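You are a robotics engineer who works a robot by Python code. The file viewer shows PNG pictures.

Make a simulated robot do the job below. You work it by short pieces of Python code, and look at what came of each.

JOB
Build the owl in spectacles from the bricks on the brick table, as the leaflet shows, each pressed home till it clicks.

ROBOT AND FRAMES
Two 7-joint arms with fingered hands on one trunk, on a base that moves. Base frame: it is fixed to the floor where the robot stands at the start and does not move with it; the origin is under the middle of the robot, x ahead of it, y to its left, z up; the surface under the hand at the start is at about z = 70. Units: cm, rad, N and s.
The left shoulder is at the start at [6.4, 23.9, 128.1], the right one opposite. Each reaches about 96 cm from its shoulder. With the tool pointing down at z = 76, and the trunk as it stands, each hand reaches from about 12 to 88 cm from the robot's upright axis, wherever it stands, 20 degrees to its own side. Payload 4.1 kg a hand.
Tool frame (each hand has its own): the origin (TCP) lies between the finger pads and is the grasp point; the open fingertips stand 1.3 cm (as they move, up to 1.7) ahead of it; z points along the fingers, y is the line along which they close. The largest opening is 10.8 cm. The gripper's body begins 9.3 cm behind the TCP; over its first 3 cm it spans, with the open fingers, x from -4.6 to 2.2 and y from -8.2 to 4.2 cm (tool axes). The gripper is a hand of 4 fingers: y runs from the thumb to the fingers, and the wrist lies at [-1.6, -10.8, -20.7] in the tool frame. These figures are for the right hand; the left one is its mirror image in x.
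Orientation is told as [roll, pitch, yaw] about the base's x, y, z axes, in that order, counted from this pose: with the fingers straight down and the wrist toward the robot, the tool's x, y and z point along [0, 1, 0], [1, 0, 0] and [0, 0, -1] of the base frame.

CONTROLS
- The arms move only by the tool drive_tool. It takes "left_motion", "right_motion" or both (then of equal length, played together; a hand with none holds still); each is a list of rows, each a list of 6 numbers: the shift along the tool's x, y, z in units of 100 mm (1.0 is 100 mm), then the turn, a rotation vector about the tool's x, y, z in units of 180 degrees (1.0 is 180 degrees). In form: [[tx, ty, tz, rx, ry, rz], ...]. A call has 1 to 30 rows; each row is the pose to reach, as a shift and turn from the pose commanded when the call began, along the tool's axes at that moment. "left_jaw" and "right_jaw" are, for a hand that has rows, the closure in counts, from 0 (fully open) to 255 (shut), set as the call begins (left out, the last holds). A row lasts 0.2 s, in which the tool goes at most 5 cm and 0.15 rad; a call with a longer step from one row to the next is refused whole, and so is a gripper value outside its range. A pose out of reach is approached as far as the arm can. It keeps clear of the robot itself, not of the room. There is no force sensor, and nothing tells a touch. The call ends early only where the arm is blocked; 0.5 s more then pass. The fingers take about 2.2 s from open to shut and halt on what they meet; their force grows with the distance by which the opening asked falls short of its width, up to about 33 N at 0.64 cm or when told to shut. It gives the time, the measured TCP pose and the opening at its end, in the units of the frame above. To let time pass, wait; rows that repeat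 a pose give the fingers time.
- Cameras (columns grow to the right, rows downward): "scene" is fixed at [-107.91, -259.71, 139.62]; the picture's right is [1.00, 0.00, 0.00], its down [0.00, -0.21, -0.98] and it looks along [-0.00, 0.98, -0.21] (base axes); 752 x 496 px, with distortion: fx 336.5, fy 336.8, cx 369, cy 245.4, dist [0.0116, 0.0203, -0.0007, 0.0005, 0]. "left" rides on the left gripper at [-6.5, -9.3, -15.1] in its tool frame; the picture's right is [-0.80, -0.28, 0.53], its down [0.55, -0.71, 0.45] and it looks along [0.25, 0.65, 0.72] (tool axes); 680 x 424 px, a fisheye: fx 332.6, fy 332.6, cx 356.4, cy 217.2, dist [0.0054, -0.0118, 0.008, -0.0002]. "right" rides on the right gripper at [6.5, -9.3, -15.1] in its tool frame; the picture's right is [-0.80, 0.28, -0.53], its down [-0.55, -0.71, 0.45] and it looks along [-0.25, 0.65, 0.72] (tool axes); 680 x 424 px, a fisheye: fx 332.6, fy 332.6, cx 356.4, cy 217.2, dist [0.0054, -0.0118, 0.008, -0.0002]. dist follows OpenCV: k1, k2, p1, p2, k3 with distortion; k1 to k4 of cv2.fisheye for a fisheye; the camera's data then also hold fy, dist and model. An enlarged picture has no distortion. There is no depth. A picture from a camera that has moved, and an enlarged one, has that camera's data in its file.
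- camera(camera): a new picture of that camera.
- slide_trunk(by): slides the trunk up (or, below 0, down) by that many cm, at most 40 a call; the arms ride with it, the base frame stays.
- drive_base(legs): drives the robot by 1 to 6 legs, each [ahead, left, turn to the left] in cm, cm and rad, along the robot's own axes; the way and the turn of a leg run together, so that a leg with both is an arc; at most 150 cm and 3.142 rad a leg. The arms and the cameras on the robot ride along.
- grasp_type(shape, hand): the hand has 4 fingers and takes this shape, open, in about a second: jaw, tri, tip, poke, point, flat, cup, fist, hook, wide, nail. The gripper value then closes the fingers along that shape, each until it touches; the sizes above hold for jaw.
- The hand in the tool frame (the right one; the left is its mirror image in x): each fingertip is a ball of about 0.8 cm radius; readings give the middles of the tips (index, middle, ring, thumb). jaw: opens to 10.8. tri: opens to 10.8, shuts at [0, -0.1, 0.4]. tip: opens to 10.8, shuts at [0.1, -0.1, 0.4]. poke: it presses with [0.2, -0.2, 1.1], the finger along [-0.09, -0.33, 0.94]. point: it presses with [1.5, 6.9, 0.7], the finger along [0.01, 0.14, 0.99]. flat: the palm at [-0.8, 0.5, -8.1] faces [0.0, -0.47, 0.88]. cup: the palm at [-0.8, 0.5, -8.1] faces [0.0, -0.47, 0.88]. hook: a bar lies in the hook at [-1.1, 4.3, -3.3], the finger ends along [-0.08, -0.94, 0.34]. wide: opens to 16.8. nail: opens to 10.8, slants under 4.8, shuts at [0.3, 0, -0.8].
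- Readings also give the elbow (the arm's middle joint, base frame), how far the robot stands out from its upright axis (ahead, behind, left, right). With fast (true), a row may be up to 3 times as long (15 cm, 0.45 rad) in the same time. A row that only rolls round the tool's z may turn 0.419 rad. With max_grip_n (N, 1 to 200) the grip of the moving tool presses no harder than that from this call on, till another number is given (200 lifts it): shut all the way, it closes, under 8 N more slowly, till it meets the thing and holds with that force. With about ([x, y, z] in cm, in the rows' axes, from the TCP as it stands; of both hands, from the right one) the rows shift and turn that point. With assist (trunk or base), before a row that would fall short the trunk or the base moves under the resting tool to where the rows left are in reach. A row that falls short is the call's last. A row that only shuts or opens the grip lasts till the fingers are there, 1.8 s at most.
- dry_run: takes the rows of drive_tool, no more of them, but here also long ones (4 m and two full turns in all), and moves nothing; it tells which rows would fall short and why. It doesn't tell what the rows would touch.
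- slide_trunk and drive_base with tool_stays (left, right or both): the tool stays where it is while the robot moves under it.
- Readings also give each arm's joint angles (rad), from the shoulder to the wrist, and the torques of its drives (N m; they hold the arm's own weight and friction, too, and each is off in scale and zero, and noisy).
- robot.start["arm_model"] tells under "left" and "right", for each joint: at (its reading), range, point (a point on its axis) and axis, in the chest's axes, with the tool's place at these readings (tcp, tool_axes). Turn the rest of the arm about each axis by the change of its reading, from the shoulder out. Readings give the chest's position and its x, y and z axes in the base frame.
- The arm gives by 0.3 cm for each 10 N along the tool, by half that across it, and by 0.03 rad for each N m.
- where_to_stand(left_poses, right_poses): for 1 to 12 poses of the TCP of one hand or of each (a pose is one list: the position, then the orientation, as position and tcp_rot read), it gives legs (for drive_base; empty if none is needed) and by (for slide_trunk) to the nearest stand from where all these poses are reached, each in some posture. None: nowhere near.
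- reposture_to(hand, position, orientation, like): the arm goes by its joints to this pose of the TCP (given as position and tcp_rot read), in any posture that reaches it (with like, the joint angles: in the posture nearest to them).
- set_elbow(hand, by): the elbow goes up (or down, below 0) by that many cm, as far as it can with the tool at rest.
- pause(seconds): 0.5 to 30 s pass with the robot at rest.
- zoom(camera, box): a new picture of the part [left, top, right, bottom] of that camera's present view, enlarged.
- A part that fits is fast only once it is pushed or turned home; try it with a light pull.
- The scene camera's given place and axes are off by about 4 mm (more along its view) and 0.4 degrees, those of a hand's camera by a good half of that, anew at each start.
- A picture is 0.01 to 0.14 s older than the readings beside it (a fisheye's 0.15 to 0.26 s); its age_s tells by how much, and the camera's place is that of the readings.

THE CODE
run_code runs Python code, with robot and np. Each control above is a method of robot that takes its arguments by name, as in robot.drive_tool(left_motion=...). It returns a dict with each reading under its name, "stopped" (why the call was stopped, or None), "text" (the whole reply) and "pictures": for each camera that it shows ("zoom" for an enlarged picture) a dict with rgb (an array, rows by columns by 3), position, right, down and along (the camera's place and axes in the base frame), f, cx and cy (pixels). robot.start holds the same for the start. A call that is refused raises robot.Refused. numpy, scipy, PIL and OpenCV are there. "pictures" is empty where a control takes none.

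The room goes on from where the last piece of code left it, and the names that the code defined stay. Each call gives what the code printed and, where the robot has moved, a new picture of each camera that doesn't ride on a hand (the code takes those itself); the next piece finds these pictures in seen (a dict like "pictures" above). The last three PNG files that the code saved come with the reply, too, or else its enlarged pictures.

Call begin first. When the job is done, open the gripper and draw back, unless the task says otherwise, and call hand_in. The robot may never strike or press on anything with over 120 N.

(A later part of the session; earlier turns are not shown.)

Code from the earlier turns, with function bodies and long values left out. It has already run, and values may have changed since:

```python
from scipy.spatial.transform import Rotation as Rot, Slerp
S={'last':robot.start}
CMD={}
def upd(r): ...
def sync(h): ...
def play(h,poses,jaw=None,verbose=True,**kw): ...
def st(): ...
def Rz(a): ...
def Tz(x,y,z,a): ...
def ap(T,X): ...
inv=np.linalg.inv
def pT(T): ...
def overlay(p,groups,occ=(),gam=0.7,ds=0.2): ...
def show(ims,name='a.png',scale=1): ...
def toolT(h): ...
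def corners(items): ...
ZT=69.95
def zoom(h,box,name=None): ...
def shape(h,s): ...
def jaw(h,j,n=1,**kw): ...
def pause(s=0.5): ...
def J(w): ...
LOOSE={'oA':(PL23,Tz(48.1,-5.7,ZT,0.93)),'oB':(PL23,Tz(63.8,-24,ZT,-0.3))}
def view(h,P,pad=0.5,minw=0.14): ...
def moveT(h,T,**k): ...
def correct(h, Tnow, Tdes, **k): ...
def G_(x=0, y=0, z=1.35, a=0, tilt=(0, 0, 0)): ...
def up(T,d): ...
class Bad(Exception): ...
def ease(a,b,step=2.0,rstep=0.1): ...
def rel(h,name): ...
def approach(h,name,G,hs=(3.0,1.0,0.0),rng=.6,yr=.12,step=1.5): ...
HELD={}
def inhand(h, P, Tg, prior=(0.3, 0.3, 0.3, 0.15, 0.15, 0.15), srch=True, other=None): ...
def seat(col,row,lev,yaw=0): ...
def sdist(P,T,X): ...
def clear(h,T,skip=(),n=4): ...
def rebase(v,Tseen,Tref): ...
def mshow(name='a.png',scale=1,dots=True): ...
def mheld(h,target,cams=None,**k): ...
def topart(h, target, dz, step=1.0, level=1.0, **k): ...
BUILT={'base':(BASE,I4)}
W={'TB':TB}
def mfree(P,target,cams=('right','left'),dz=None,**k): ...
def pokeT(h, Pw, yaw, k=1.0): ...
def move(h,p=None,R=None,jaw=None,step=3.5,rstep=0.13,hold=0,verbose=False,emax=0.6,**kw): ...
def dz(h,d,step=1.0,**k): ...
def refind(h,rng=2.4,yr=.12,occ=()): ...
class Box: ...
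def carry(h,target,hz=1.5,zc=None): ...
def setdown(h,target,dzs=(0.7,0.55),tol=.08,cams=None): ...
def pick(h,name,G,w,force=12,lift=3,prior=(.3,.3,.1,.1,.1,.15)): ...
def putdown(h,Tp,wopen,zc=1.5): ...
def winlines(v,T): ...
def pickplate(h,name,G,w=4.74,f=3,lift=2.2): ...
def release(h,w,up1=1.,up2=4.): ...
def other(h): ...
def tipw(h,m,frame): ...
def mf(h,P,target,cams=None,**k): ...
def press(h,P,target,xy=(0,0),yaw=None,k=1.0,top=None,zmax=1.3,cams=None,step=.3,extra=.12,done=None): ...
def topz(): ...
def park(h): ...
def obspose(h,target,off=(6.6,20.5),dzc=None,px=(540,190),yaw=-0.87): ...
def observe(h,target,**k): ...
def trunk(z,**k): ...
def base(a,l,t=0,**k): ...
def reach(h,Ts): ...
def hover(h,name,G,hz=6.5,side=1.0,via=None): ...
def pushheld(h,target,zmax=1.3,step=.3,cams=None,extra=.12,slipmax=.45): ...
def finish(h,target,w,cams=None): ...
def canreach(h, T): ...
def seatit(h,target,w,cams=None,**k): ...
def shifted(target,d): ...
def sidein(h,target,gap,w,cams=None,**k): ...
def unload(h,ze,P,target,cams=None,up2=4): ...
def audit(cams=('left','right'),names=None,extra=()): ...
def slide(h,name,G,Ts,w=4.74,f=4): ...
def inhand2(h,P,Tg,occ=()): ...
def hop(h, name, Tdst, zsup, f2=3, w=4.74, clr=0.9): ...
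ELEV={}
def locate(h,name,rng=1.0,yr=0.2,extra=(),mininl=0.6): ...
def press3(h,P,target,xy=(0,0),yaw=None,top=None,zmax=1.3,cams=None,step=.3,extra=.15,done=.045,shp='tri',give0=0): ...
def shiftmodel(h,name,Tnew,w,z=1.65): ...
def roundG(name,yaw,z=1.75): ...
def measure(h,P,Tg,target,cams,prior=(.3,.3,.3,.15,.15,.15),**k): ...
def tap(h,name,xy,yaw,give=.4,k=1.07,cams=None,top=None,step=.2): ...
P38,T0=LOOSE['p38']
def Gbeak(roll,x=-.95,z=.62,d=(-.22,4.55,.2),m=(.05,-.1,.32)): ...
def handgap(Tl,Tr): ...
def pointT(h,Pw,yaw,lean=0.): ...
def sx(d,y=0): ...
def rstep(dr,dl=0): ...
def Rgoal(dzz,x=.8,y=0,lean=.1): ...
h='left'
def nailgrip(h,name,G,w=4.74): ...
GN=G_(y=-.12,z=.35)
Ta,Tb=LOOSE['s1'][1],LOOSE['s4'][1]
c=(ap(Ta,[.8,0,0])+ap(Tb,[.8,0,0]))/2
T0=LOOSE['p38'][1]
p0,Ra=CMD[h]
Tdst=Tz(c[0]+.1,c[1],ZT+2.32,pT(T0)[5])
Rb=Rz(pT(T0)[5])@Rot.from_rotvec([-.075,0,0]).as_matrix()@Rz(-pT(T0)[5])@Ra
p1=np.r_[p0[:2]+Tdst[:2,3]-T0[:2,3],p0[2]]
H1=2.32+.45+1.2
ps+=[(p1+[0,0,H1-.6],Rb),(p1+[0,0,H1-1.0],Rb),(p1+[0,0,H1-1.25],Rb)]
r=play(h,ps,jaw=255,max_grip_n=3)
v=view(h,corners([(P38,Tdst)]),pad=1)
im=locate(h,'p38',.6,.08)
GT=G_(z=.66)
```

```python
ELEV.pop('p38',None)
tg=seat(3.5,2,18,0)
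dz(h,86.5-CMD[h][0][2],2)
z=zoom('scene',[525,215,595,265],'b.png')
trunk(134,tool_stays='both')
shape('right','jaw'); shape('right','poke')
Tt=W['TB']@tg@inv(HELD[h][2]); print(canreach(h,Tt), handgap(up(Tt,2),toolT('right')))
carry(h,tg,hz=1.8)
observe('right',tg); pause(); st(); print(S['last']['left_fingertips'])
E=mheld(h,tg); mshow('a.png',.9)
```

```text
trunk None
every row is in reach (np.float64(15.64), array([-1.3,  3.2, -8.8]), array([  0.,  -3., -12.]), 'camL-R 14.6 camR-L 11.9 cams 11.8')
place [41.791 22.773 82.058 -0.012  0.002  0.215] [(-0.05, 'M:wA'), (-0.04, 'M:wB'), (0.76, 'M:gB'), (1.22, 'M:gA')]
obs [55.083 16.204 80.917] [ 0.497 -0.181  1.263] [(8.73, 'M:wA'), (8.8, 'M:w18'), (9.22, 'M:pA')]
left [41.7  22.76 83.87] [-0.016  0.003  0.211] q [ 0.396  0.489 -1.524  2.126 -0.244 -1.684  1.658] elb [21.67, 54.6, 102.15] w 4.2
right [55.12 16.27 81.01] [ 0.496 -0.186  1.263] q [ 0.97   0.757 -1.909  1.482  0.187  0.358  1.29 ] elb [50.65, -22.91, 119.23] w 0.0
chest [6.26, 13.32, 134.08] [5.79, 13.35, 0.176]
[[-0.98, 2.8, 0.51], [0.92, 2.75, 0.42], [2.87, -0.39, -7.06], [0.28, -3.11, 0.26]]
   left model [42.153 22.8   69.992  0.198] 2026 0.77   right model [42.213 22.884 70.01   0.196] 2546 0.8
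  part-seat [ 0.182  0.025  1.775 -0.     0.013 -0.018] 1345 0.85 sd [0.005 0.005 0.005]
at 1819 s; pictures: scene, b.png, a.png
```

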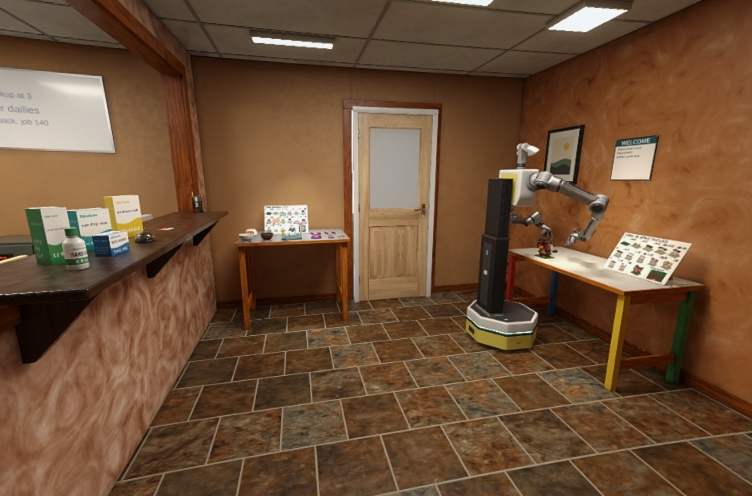

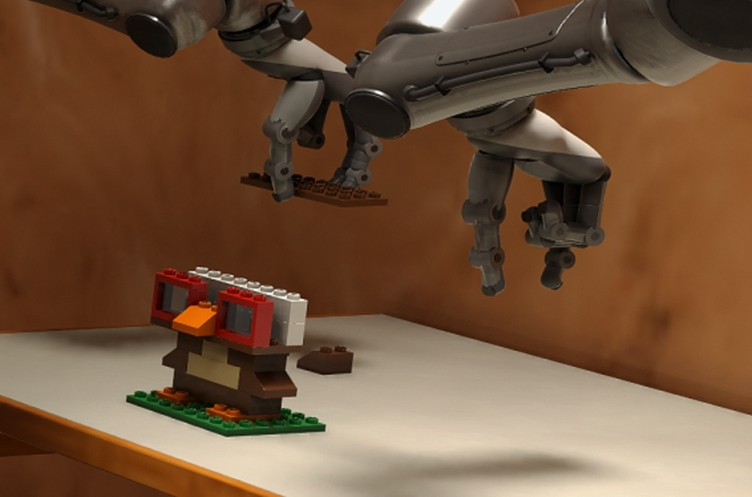

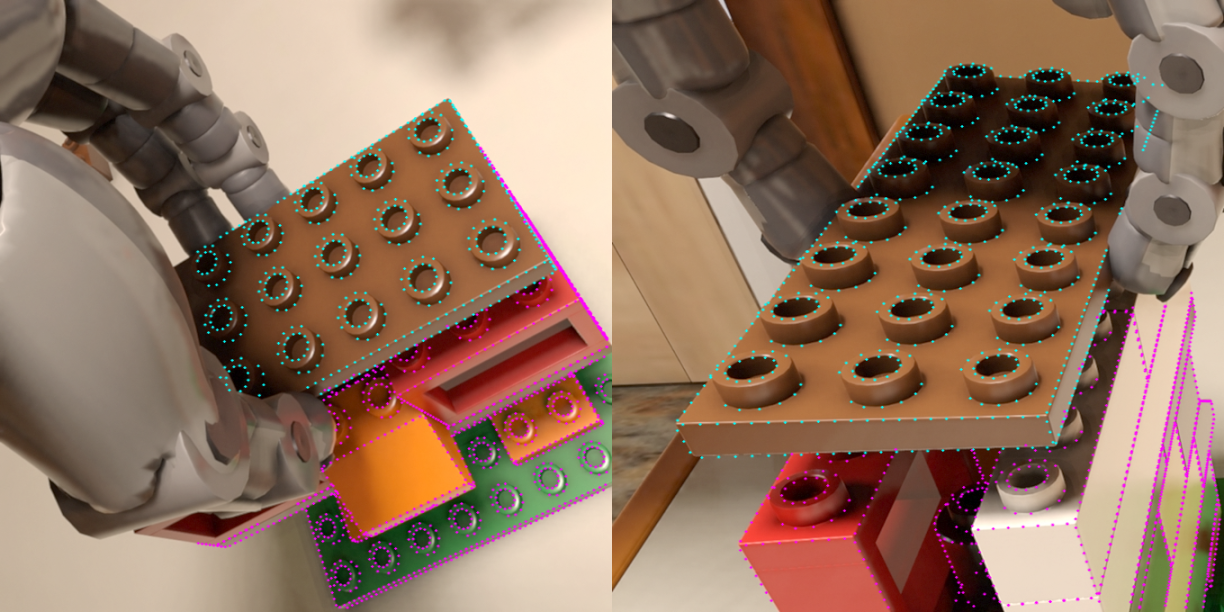

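```python
E=setdown(h,tg,dzs=(.9,.6,.55),tol=.06)
for i in range(3):
    e=pT(E)
    if abs(e[5])<.007 and np.hypot(e[0],e[1])<.06 and abs(e[3])<.01: break
    topart(h,tg,.55,step=.4); pause(); E=mheld(h,tg,quiet=True)
mshow('a.png',.9)
```

```text
part-seat [ 0.017  0.009  0.853 -0.    -0.002  0.002] 1380 0.73 sd [0.005 0.007 0.006]
  part-seat [ 0.015 -0.029  0.601 -0.001 -0.002  0.004] 1355 0.84 sd [0.005 0.006 0.006]
  part-seat [ 0.007 -0.048  0.598  0.003 -0.003 -0.004] 1346 0.87 sd [0.005 0.005 0.005]
at 1824 s; pictures: scene, a.png
```

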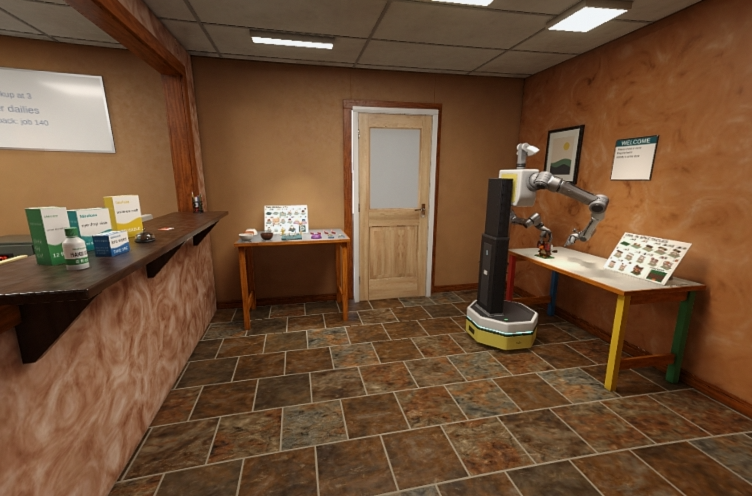

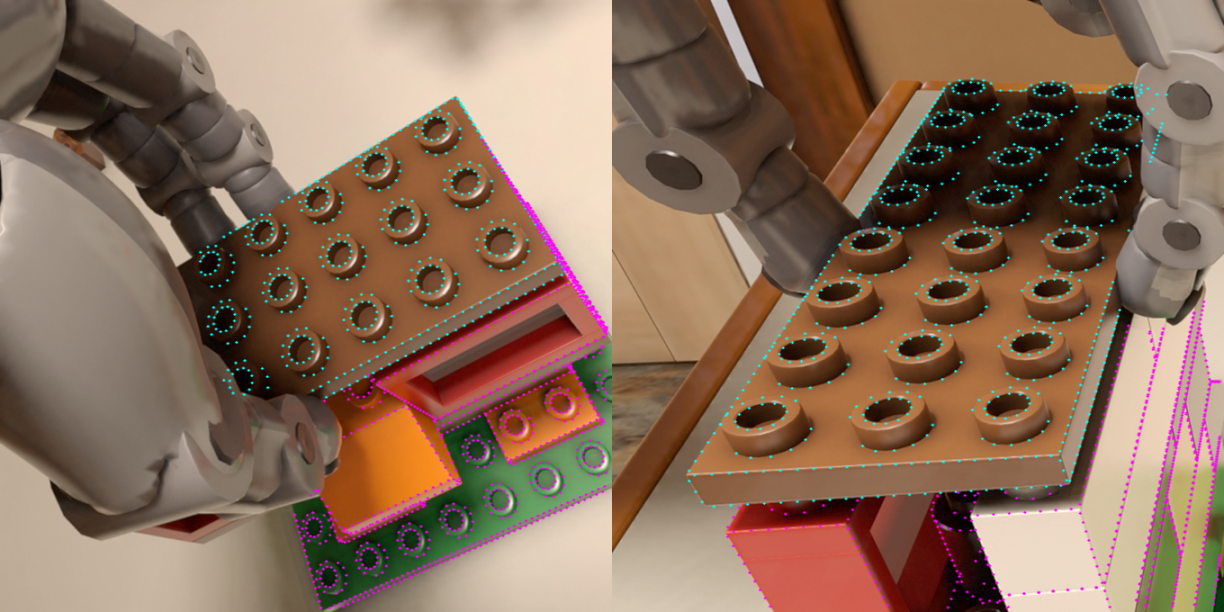

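```python
move(h,CMD[h][0]+W['TB'][:3,:3]@np.array([0,.03,-.2]),step=.1); pause(); E=mheld(h,tg,quiet=True)
dz(h,-.2,.1); pause(); E=mheld(h,tg,quiet=True,tsr=False); print(S['last']['left_fingertips'])
mshow('a.png',.9)
```

```text
part-seat [ 0.011 -0.007  0.389  0.005 -0.003 -0.004] 1372 0.79 sd [0.005 0.006 0.006]
  part-seat [ 0.012 -0.013  0.36   0.005 -0.004 -0.003] 1372 0.82 sd [0.005 0.006 0.006]
[[-0.98, 2.8, 0.51], [0.92, 2.75, 0.42], [2.87, -0.39, -7.06], [0.28, -3.11, 0.26]]
at 1827 s; pictures: scene, a.png
```

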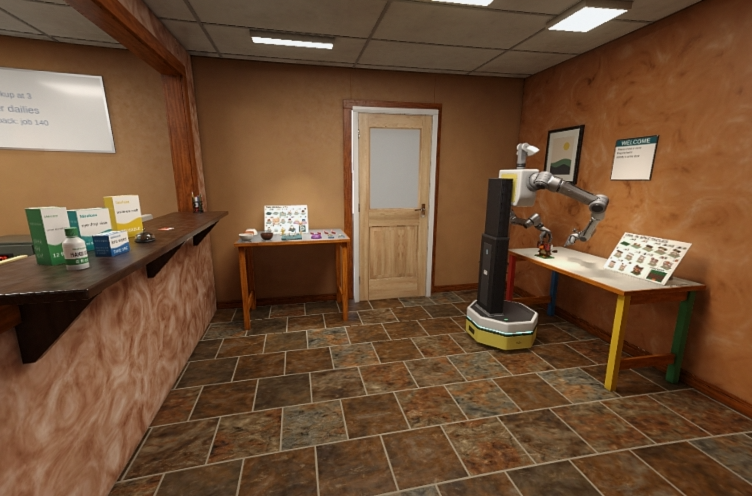

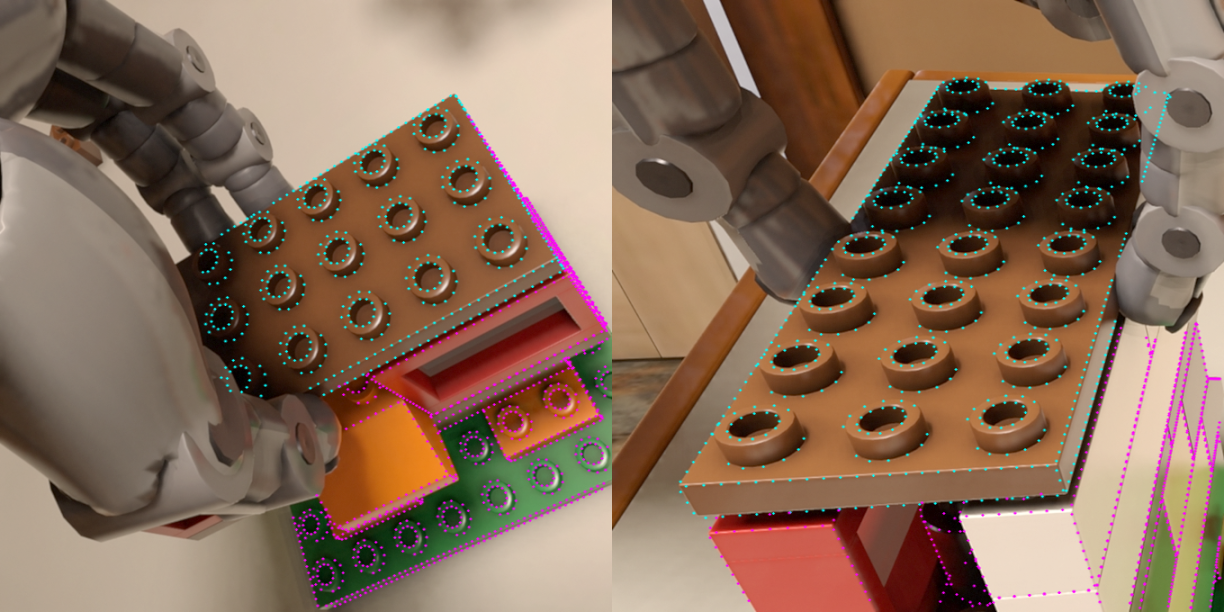

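```python
dz(h,-.08,.1); pause()
dz(h,.12,.1); print(jaw(h,J(5.9))); pause(); dz(h,1.2,.4); dz(h,4.5,1.5); pause(); HELD.pop(h)
E=mf(h,P38,tg); mshow('a.png',.8)
shape('left','jaw'); shape('left','poke'); pause(1); print(S['last']['left_fingertips'],S['last']['right_fingertips'])
am=pT(W['TB'])[5]
for yw in (.9,1.1,1.3):
    Tl=pokeT('left',ap(W['TB']@tg,[.1,3.2,.97]),am-yw,1.13); Tr=pokeT('right',ap(W['TB']@tg,[.1,-3.2,.97]),am+yw,1.13)
    print(yw,handgap(Tl,Tr),canreach('left',Tl),canreach('right',Tr))
```

```text
(5.92, array([[-0.97,  3.71,  0.46],
       [ 0.84,  3.68,  0.38],
       [ 2.64, -0.65, -6.04],
       [ 0.4 , -3.83,  0.24]]))
   left model [42.17  22.717 70.029  0.196] 1880 0.78   right model [42.151 22.875 70.003  0.194] 2400 0.8
  part-seat [ 0.005 -0.001  0.358 -0.001  0.001 -0.002] 1588 0.78 sd [0.004 0.006 0.005]
[[-0.28, -0.08, 0.33], [1.02, -0.39, -5.07], [2.73, -0.83, -6.05], [-0.58, -0.25, -4.41]] [[0.28, -0.05, 0.36], [-1.09, -0.36, -5.07], [-2.72, -0.81, -6.03], [0.62, -0.36, -4.35]]
0.9 (np.float64(3.73), array([ 1. ,  3.3, -3.2]), array([-1.1,  3.3, -3.2]), 'camL-R 18.5 camR-L 18.5 cams 23.1') every row is in reach every row is in reach
1.1 (np.float64(2.75), array([ 1. ,  3.3, -3.2]), array([-1.1,  3.3, -3.2]), 'camL-R 19.4 camR-L 19.4 cams 27.8') every row is in reach every row is in reach
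1.3 (np.float64(1.85), array([ 1. ,  3.3, -3.2]), array([-1.1,  3.3, -3.2]), 'camL-R 20.2 camR-L 20.2 cams 31.7') every row is in reach every row is in reach
at 1838 s; pictures: scene, a.png
```

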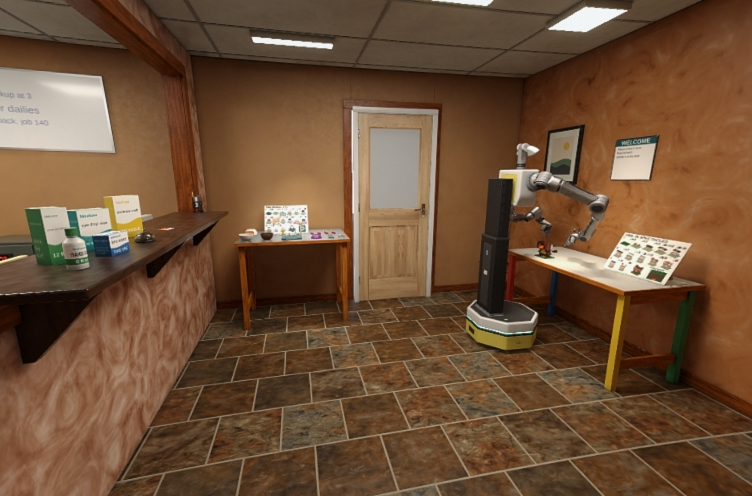

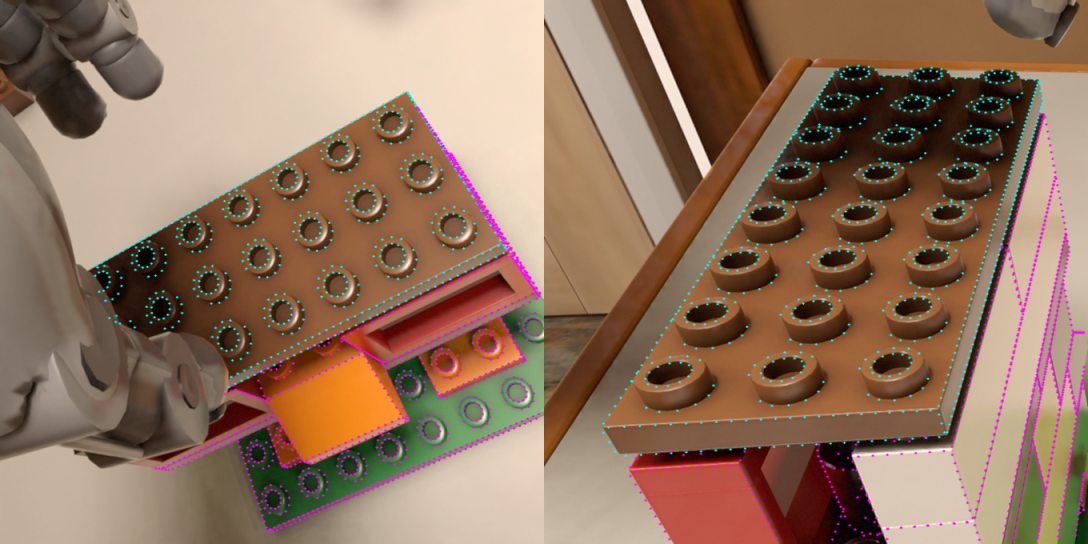

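```python
SG={'left':1,'right':-1}
def PG(hh,dzz,x=.1,y=3.2,k=1.12,yw=1.15):
    return pokeT(hh,ap(W['last']['Tref']@tg@W['last']['E'],[x,y*SG[hh],.97+dzz]),pT(W['TB'])[5]-yw*SG[hh],k)
Tl=PG('left',3); Tr=PG('right',3)
moveT('left',up(Tl,1),step=2); moveT('left',Tl)
move('right',CMD['right'][0]*[1,1,0]+[0,0,Tr[2,3]+1]); moveT('right',up(Tr,1),step=2.5); moveT('right',Tr); pause()
Z0={}
for d in (.9,.35):
    for hh in ('left','right'):
        E=mf(hh,P38,tg,quiet=True); correct(hh,W['last']['tool'],PG(hh,d),step=.6)
    pause()
for hh in ('left','right'):
    E=mf(hh,P38,tg,quiet=True); Z0[hh]=W['last']['tool'][2,3]-CMD[hh][0][2]; print(hh,tipw(hh,W['last'],tg))
st(); mshow('a.png',.9); z=zoom('scene',[520,205,590,265],'c.png')
```

```text
part-seat [-0.004 -0.003  0.342  0.002 -0.002  0.001] 1833 0.92 sd [0.004 0.004 0.005]
  part-seat [-0.001 -0.004  0.342  0.001 -0.004  0.   ] 1606 0.92 sd [0.005 0.005 0.005]
  part-seat [-0.001 -0.003  0.346  0.001 -0.006  0.001] 1384 0.9 sd [0.005 0.006 0.005]
  part-seat [-0.003 -0.005  0.348  0.001 -0.005 -0.   ] 1353 0.89 sd [0.005 0.006 0.006]
  part-seat [-0.005 -0.003  0.346  0.001 -0.005  0.   ] 1316 0.89 sd [0.006 0.006 0.006]
left [0.043 3.204 2.506]
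  part-seat [-0.005 -0.002  0.347  0.001 -0.005  0.   ] 1316 0.9 sd [0.006 0.006 0.006]
right [ 0.077 -3.182  2.462]
left [41.02 26.12 84.3 ] [-0.108 -0.371 -0.935] q [ 0.421  0.965 -1.471  1.958 -0.611 -0.126  1.354] elb [17.91, 68.67, 112.64] w 0.0
right [42.42 19.31 84.25] [ 0.107 -0.37   1.321] q [ 0.497  0.827 -1.545  1.97  -0.367 -0.257  1.129] elb [38.68, -30.37, 110.1] w 0.0
chest [6.17, 13.39, 133.91] [5.79, 13.35, 0.176]
at 1853 s; pictures: scene, a.png, c.png
```

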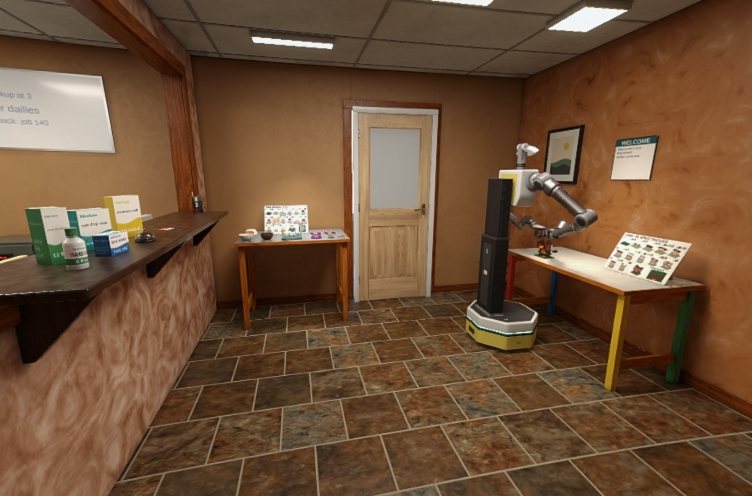

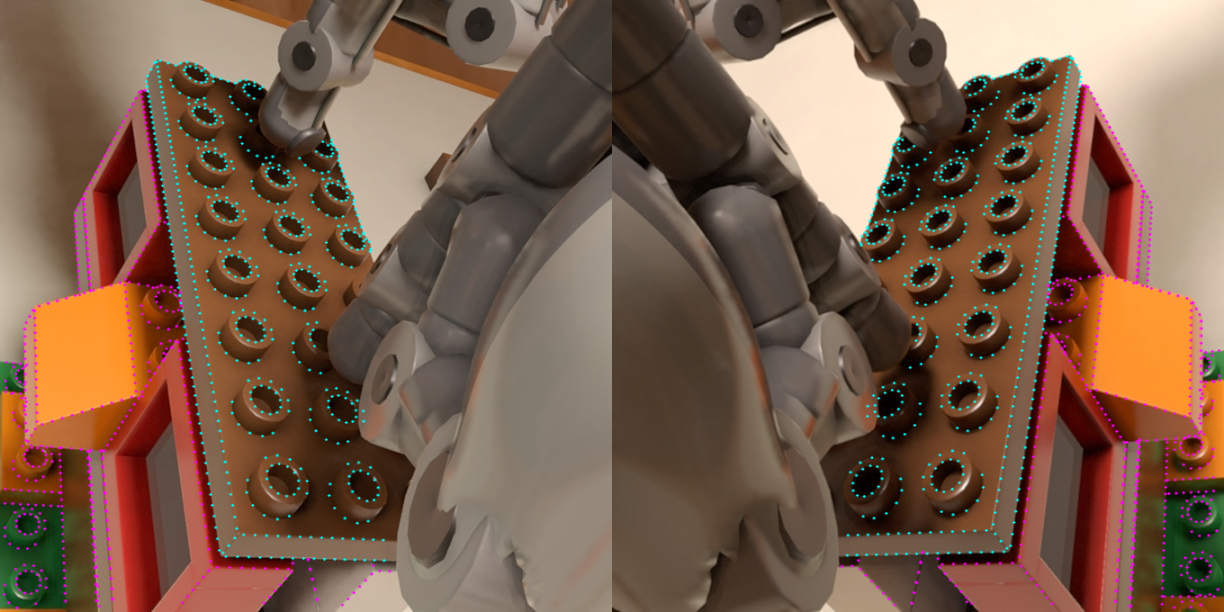

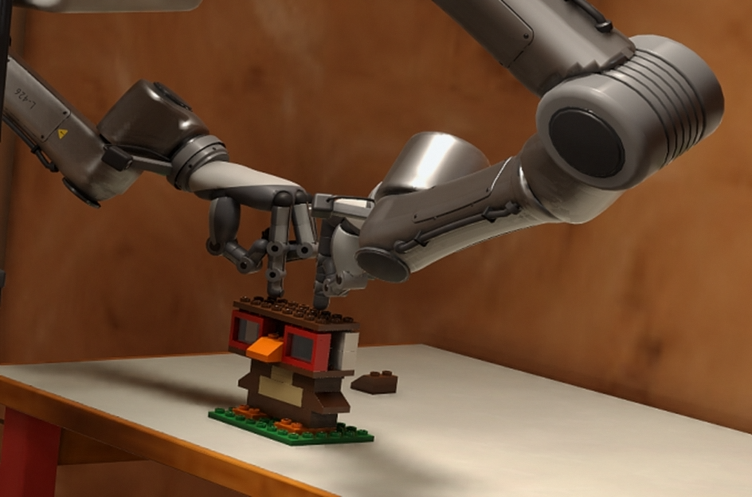

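```python
def dz2(dl,dr,step=.15):
    n=max(1,int(np.ceil(max(abs(dl),abs(dr))/step))); kw={}
    for hh,d in (('left',dl),('right',dr)):
        p,R=CMD[hh]; kw[hh+'_motion']=[[float(x) for x in R.T@np.array([0,0,d*(i+1)/n])/10]+[0.,0.,0.] for i in range(n)]
    r=upd(robot.drive_tool(**kw))
    if r['stopped']: print(r['text']); sync('left'); sync('right'); raise Bad('stopped')
    for hh,d in (('left',dl),('right',dr)): CMD[hh]=(CMD[hh][0]+[0,0,d],CMD[hh][1])
def look2():
    out={}
    for hh in ('left','right'):
        E=mf(hh,P38,tg,quiet=True,tsr=False); m=W['last']; out[hh]=(m['tool'][2,3]-CMD[hh][0][2]-Z0[hh],tipw(hh,m,tg))
    cz=ap(E,np.array([[-2.4,6.4,0],[2.4,6.4,0],[-2.4,-6.4,0],[2.4,-6.4,0]]))[:,2]
    print('   corners',cz.round(2),'give %.2f %.2f'%(out['left'][0],out['right'][0]),out['left'][1].round(2),out['right'][1].round(2),'base',pT(W['TB'])[[0,1,5]])
    return E,cz,out
dz2(-.55,-.52); pause(); E,cz,o=look2()
for i in range(3):
    dz2(-.22,-.22); pause(); E,cz,o=look2()
    if cz.max()<.05 or max(abs(o[k][1][0]) for k in o)>.6: break
mshow('a.png',.9)
```

```text
part-seat [-0.006 -0.003  0.342  0.    -0.005  0.   ] 1267 0.87 sd [0.006 0.006 0.006]
  part-seat [-0.005 -0.002  0.342  0.001 -0.005  0.   ] 1269 0.87 sd [0.006 0.006 0.006]
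   corners [0.33 0.36 0.33 0.35] give 0.12 0.04 [0.15 3.1  2.12] [ 0.24 -3.07  2.16] base [42.296 22.801  0.194]
  part-seat [-0.004 -0.004  0.323  0.001 -0.004  0.001] 1238 0.88 sd [0.006 0.006 0.006]
  part-seat [-0.005 -0.002  0.321  0.001 -0.004  0.001] 1240 0.89 sd [0.006 0.006 0.006]
   corners [0.32 0.34 0.31 0.33] give 0.25 0.16 [0.21 3.03 2.01] [ 0.2  -3.04  1.96] base [42.232 22.708  0.192]
  part-seat [-0.004  0.     0.301 -0.    -0.004  0.   ] 1257 0.89 sd [0.006 0.006 0.006]
  part-seat [-0.006 -0.001  0.304 -0.    -0.004  0.   ] 1254 0.89 sd [0.006 0.006 0.006]
   corners [0.29 0.31 0.29 0.32] give 0.35 0.31 [0.22 3.03 2.  ] [ 0.18 -3.14  2.03] base [42.16  22.754  0.193]
  part-seat [-0.007 -0.001  0.282  0.001 -0.004  0.   ] 1249 0.9 sd [0.006 0.006 0.006]
  part-seat [-0.007  0.002  0.282  0.001 -0.004  0.   ] 1250 0.89 sd [0.006 0.006 0.006]
   corners [0.28 0.3  0.26 0.29] give 0.59 0.58 [0.22 3.02 1.97] [ 0.18 -3.12  2.  ] base [42.208 22.799  0.192]
at 1859 s; pictures: scene, a.png
```

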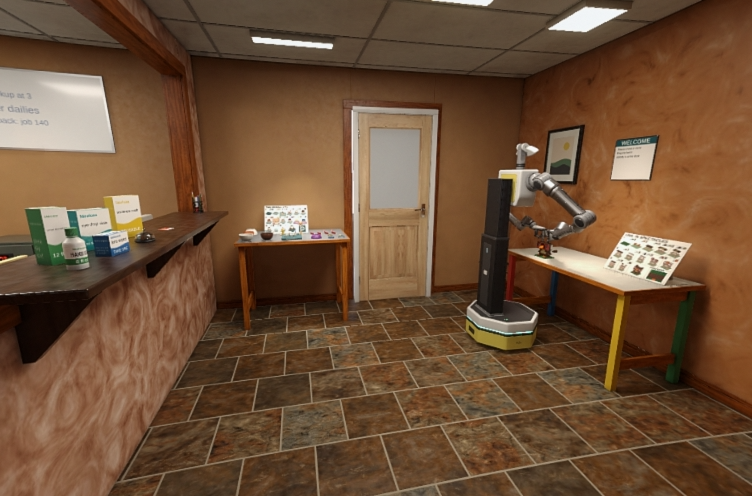

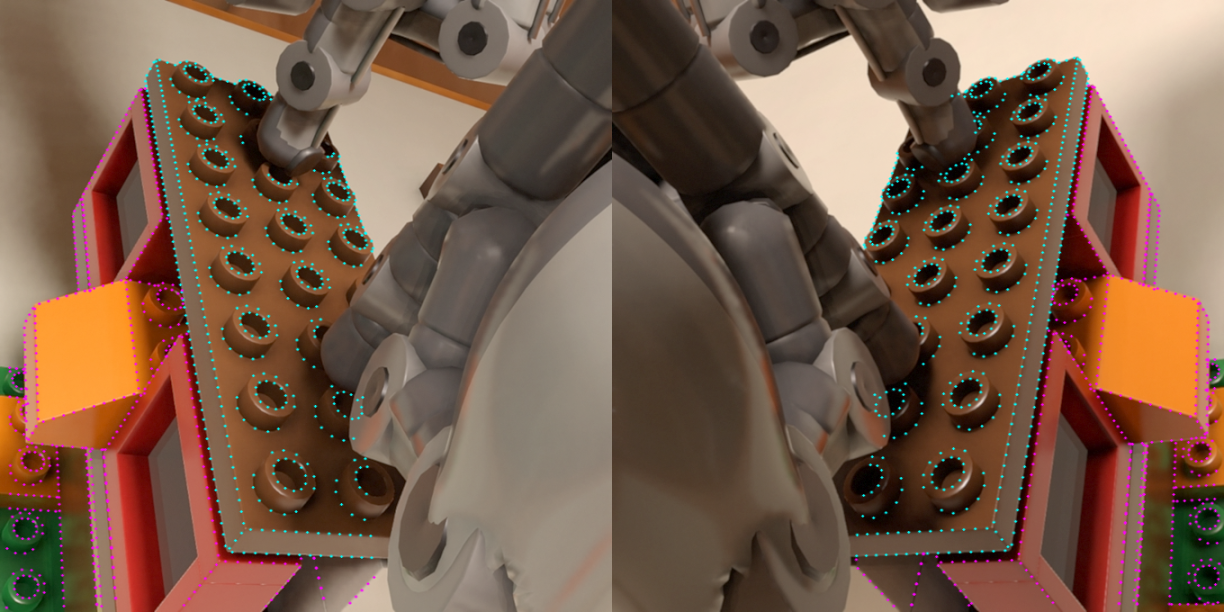

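```python
for i in range(6):
    dz2(-.2,-.2); pause(); E,cz,o=look2()
    if cz.max()<.05 or max(abs(o[k][1][0]) for k in o)>.6 or max(o[k][0] for k in o)>1.25 or max(abs(abs(o[k][1][1])-3.1) for k in o)>.6: break
print(S['last']['left_fingertips'][0],S['last']['right_fingertips'][0]); mshow('a.png',.9)
```

```text
part-seat [-0.003 -0.002  0.264  0.001 -0.005  0.   ] 1235 0.89 sd [0.006 0.006 0.006]
  part-seat [-0.001 -0.001  0.265  0.002 -0.005  0.001] 1234 0.88 sd [0.006 0.006 0.006]
   corners [0.26 0.29 0.24 0.27] give 0.77 0.69 [0.21 3.04 1.96] [ 0.13 -3.08  1.88] base [42.263 22.725  0.192]
  part-seat [-0.    -0.004 -0.005 -0.001  0.     0.   ] 1232 0.89 sd [0.006 0.006 0.006]
  part-seat [ 0.004 -0.002 -0.006 -0.001 -0.001  0.001] 1231 0.89 sd [0.006 0.006 0.006]
   corners [-0.01 -0.01 -0.    0.  ] give 0.74 0.60 [0.21 3.06 1.69] [ 0.18 -3.08  1.49] base [42.117 22.661  0.195]
[-0.25, 0.13, 0.34] [0.22, 0.09, 0.44]
at 1861 s; pictures: scene, a.png
```

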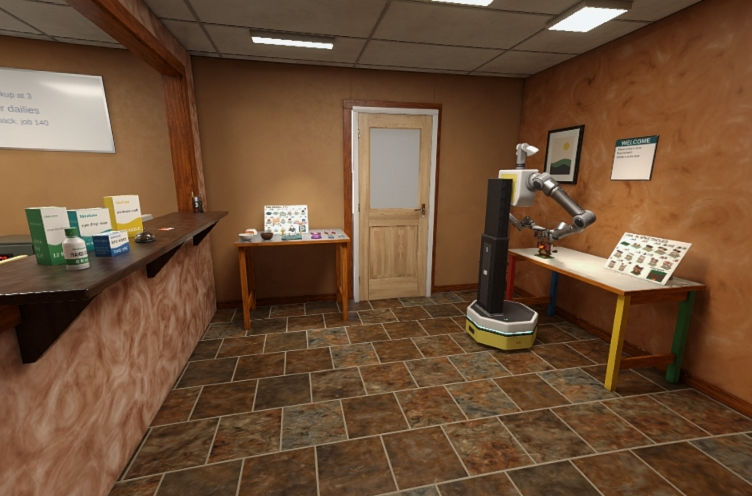

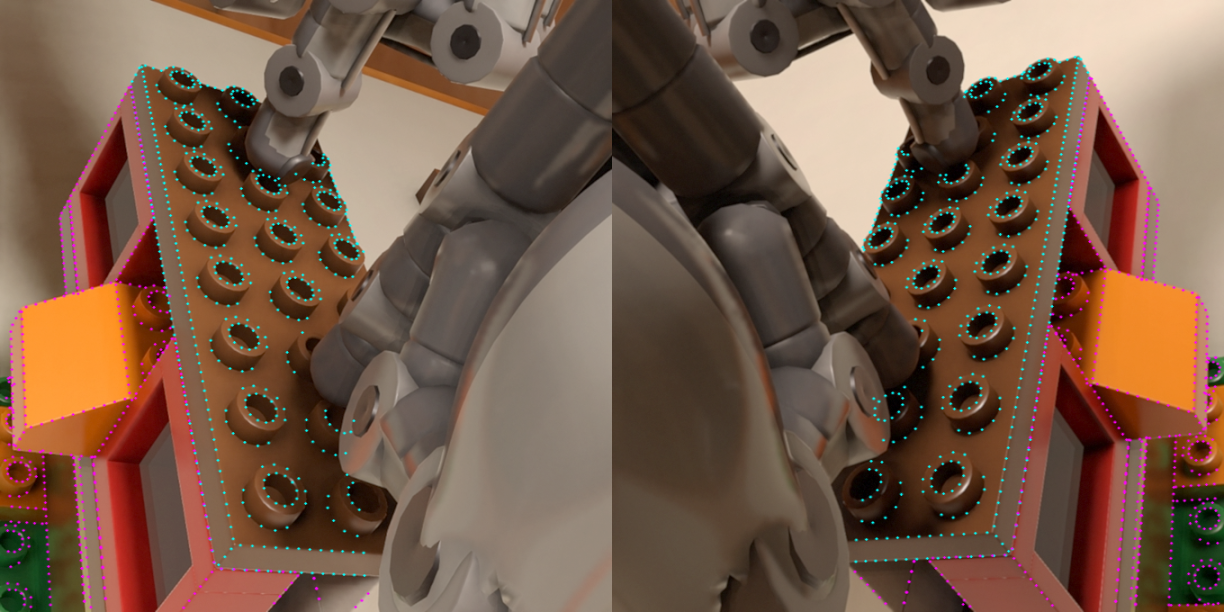

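```python
dz2(-.12,-.15); pause()
dz2(1.4,1.4,.25); dz2(4,4,1.2); pause()
E=mf('left',P38,tg); print(ap(E,np.array([[-2.4,6.4,0],[2.4,6.4,0],[-2.4,-6.4,0],[2.4,-6.4,0]]))[:,2]); mshow('a.png',.9)
BUILT['p38']=(P38,tg)
```

```text
left model [42.174 23.033 69.944  0.198] 1560 0.79   right model [42.229 22.946 69.912  0.195] 1618 0.87
  part-seat [-0.002 -0.002 -0.007  0.     0.003  0.001] 1842 0.9 sd [0.004 0.004 0.005]
[ 0.    -0.012 -0.002 -0.014]
at 1867 s; pictures: scene, a.png
```

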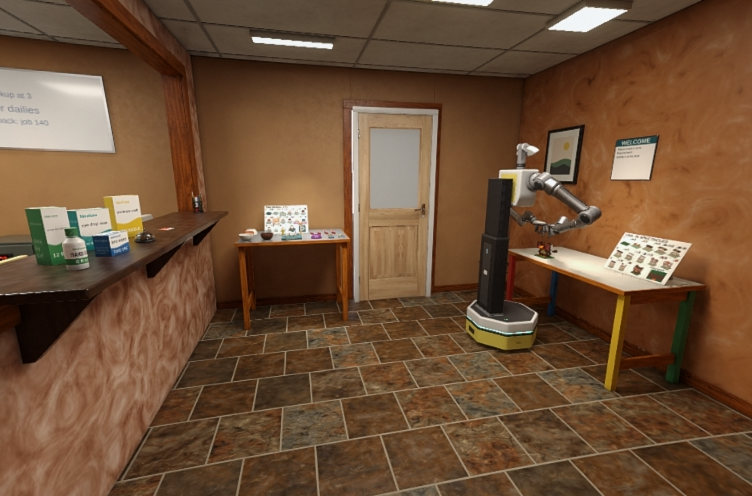

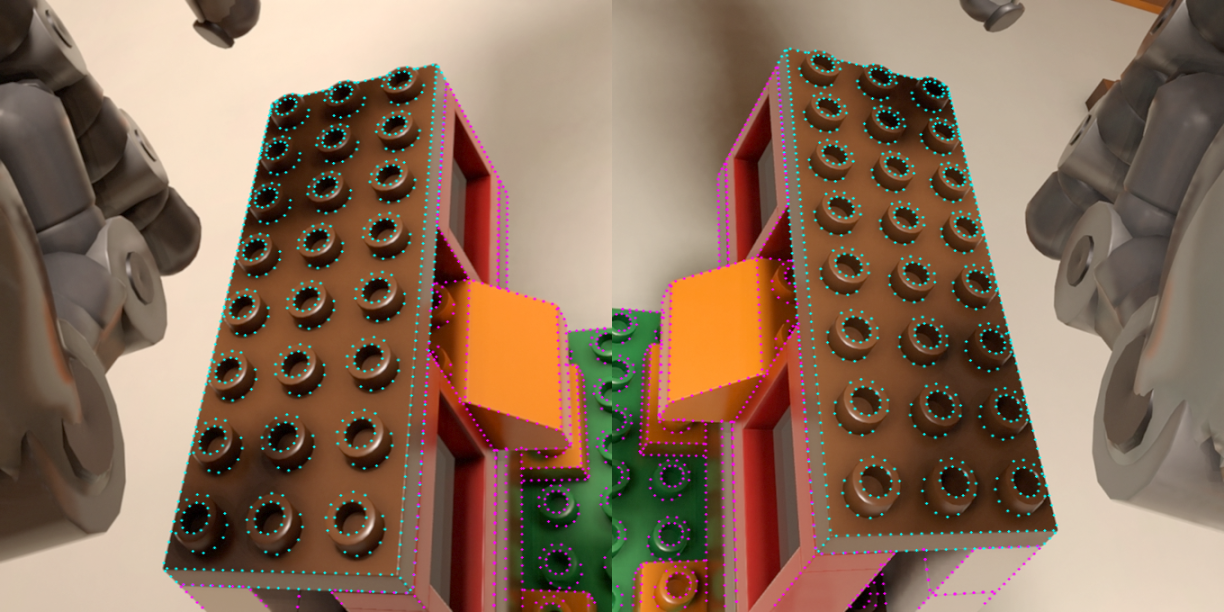

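```python
h='left'
tL=seat(0.5,2.5,19,np.pi/2); tR=seat(6.5,2.5,19,-np.pi/2)
GL=G_(x=.2,z=1.68,a=-np.pi/2); GR=G_(x=.2,z=1.68,a=np.pi/2)
print(canreach(h,W['TB']@tL@GL),'|',canreach(h,W['TB']@tR@GR),'|',canreach('right',W['TB']@tR@GR))
move('right',[50,8,90],[0,0,1.2])
move(h,[50,40,89],[0,0,0.0]); shape(h,'jaw'); shape(h,'tip'); jaw(h,J(4.7),max_grip_n=16); pause()
print(canreach(h,LOOSE['s1'][1]@GL),'|',canreach(h,LOOSE['s4'][1]@GR))
hover(h,'s1',GL); im=locate(h,'s1',.8,.15)
pick(h,'s1',GL,3.14,force=18,lift=3)
print(ap(inv(HELD[h][2]),np.array(S['last']['left_fingertips'])[[0,3]]))
```

```text
every row is in reach | every row is in reach | every row is in reach
every row is in reach | every row is in reach
s1 [58.332 47.669 69.983  0.     0.     1.778] 172 0.96 0.0122
[(0.52, 'table'), (5.31, 's4'), (10.61, 'M:p38'), (10.84, 'M:wB')]
s1 [58.344 47.676 69.98   0.     0.     1.779] 172 0.99 0.0109
s1 [58.345 47.643 69.955  0.     0.     1.78 ] 154 0.98 0.011
  rel [ 0.165 -0.058  4.631  0.003 -0.001 -1.568]
s1 [58.36  47.68  69.974  0.     0.     1.781] 158 0.92 0.0117
  rel [ 0.178  0.064  1.625 -0.004  0.    -1.571]
2.64 [[0.0, 1.83, 0.56], [0.89, -0.35, -6.36], [2.68, -0.44, -7.08], [0.07, -2.32, 0.35]]
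inhand [-0.126 -0.202 -1.577 -0.021  0.012  1.56 ] {'n': 130, 'inl': 0.94, 'rms': 0.0096, 'sd': array([0.028, 0.052, 0.067, 0.017, 0.014, 0.01 ])}
[[ 0.212 -1.975  0.979]
 [ 0.233  2.171  1.275]]
at 1888 s; pictures: scene, a.png
```

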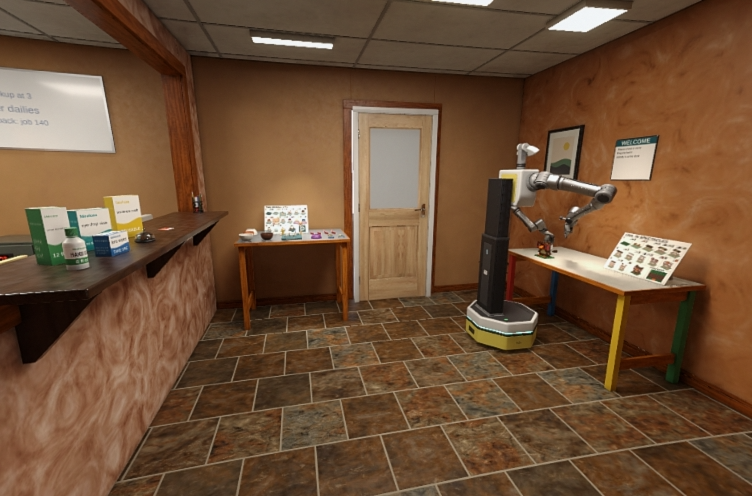

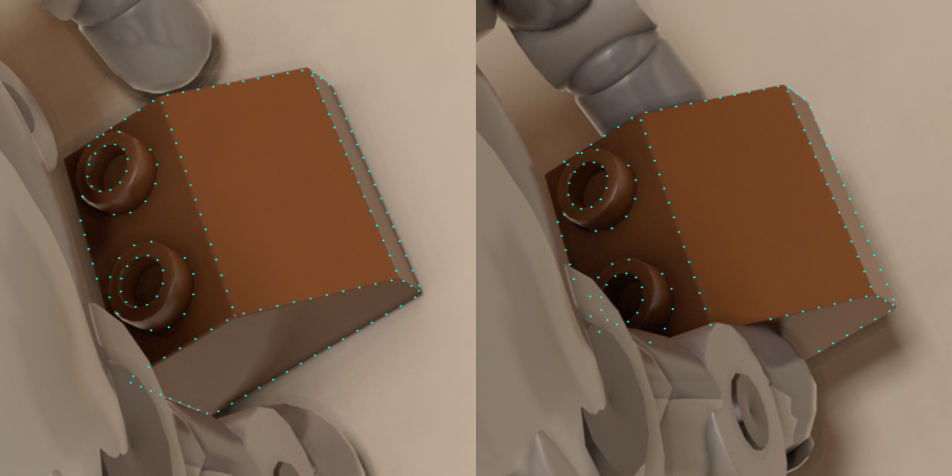

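```python
tg=tL
carry(h,tg,hz=1.5); observe('right',tg); pause(); print(handgap(toolT('left'),toolT('right')))
E=mheld(h,tg)
E=setdown(h,tg,dzs=(.8,.58),tol=.06); mshow('a.png',.9)
```

```text
place [41.347 27.952 83.687  0.012  0.021  0.209] [(0.33, 'M:p38'), (0.94, 'M:wB'), (0.97, 'M:gB'), (2.74, 'M:w18')]
obs [55.369 17.152 82.272] [ 0.503 -0.236  1.239] [(9.37, 'M:p38'), (9.39, 'M:wA'), (9.69, 'M:w18')]
(np.float64(14.15), array([ 0. ,  3.7, -2.7]), array([ 0.2,  1.1, -1. ]), 'camL-R 25.5 camR-L 23.0 cams 24.5')
   left model [42.122 22.915 70.097  0.199] 1643 0.84   right model [42.287 22.903 70.008  0.195] 2783 0.79
  part-seat [ 0.116  0.071  1.52   0.039  0.019 -0.032] 337 0.83 sd [0.013 0.012 0.009]
  part-seat [ 0.091 -0.02   0.803 -0.022 -0.018  0.034] 331 0.86 sd [0.012 0.012 0.009]
  part-seat [-0.07   0.016  0.543  0.005 -0.001 -0.003] 332 0.86 sd [0.012 0.012 0.009]
  part-seat [ 0.046 -0.026  0.614 -0.001  0.005 -0.003] 331 0.87 sd [0.012 0.012 0.009]
at 1905 s; pictures: scene, a.png
```

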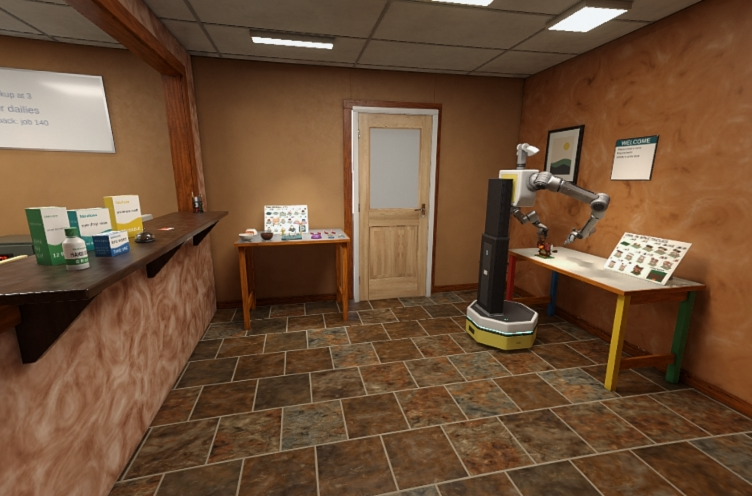

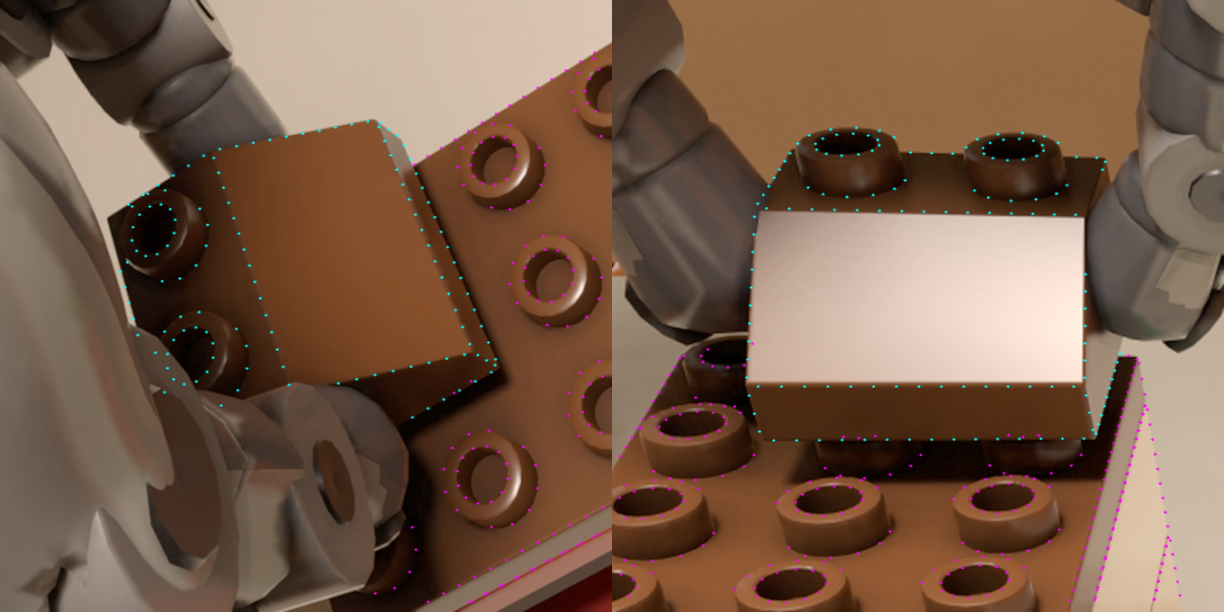

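```python
ok=pushheld(h,tg,zmax=.9,step=.22); print(ok); mshow('a.png',.9)
```

```text
part-seat [-0.003 -0.007  0.322  0.     0.011 -0.003] 332 0.89 sd [0.012 0.012 0.009]
     give 0.06 slip 0.04 base [42.164 22.914  0.195]
  part-seat [-0.003 -0.008  0.293  0.003  0.004 -0.003] 330 0.89 sd [0.012 0.012 0.009]
     give 0.26 slip 0.06 base [42.109 22.917  0.196]
  part-seat [ 0.003 -0.006  0.266  0.018  0.013 -0.009] 318 0.87 sd [0.013 0.012 0.009]
     give 0.41 slip 0.08 base [42.178 22.885  0.185]
  part-seat [-0.018 -0.005  0.155  0.019  0.021 -0.013] 330 0.89 sd [0.014 0.012 0.009]
     give 0.55 slip 0.09 base [42.174 22.754  0.186]
  part-seat [-0.02  -0.003  0.147  0.025  0.02  -0.013] 330 0.88 sd [0.014 0.012 0.009]
     give 0.70 slip 0.10 base [42.158 22.799  0.184]
  part-seat [-0.018 -0.004  0.132  0.028  0.016 -0.012] 327 0.89 sd [0.014 0.012 0.009]
     give 0.87 slip 0.10 base [42.167 22.804  0.185]
  part-seat [-0.016 -0.005  0.12   0.03   0.015 -0.014] 323 0.88 sd [0.014 0.012 0.01 ]
     give 1.15 slip 0.10 base [42.229 22.788  0.185]
False
at 1918 s; pictures: scene, a.png
```

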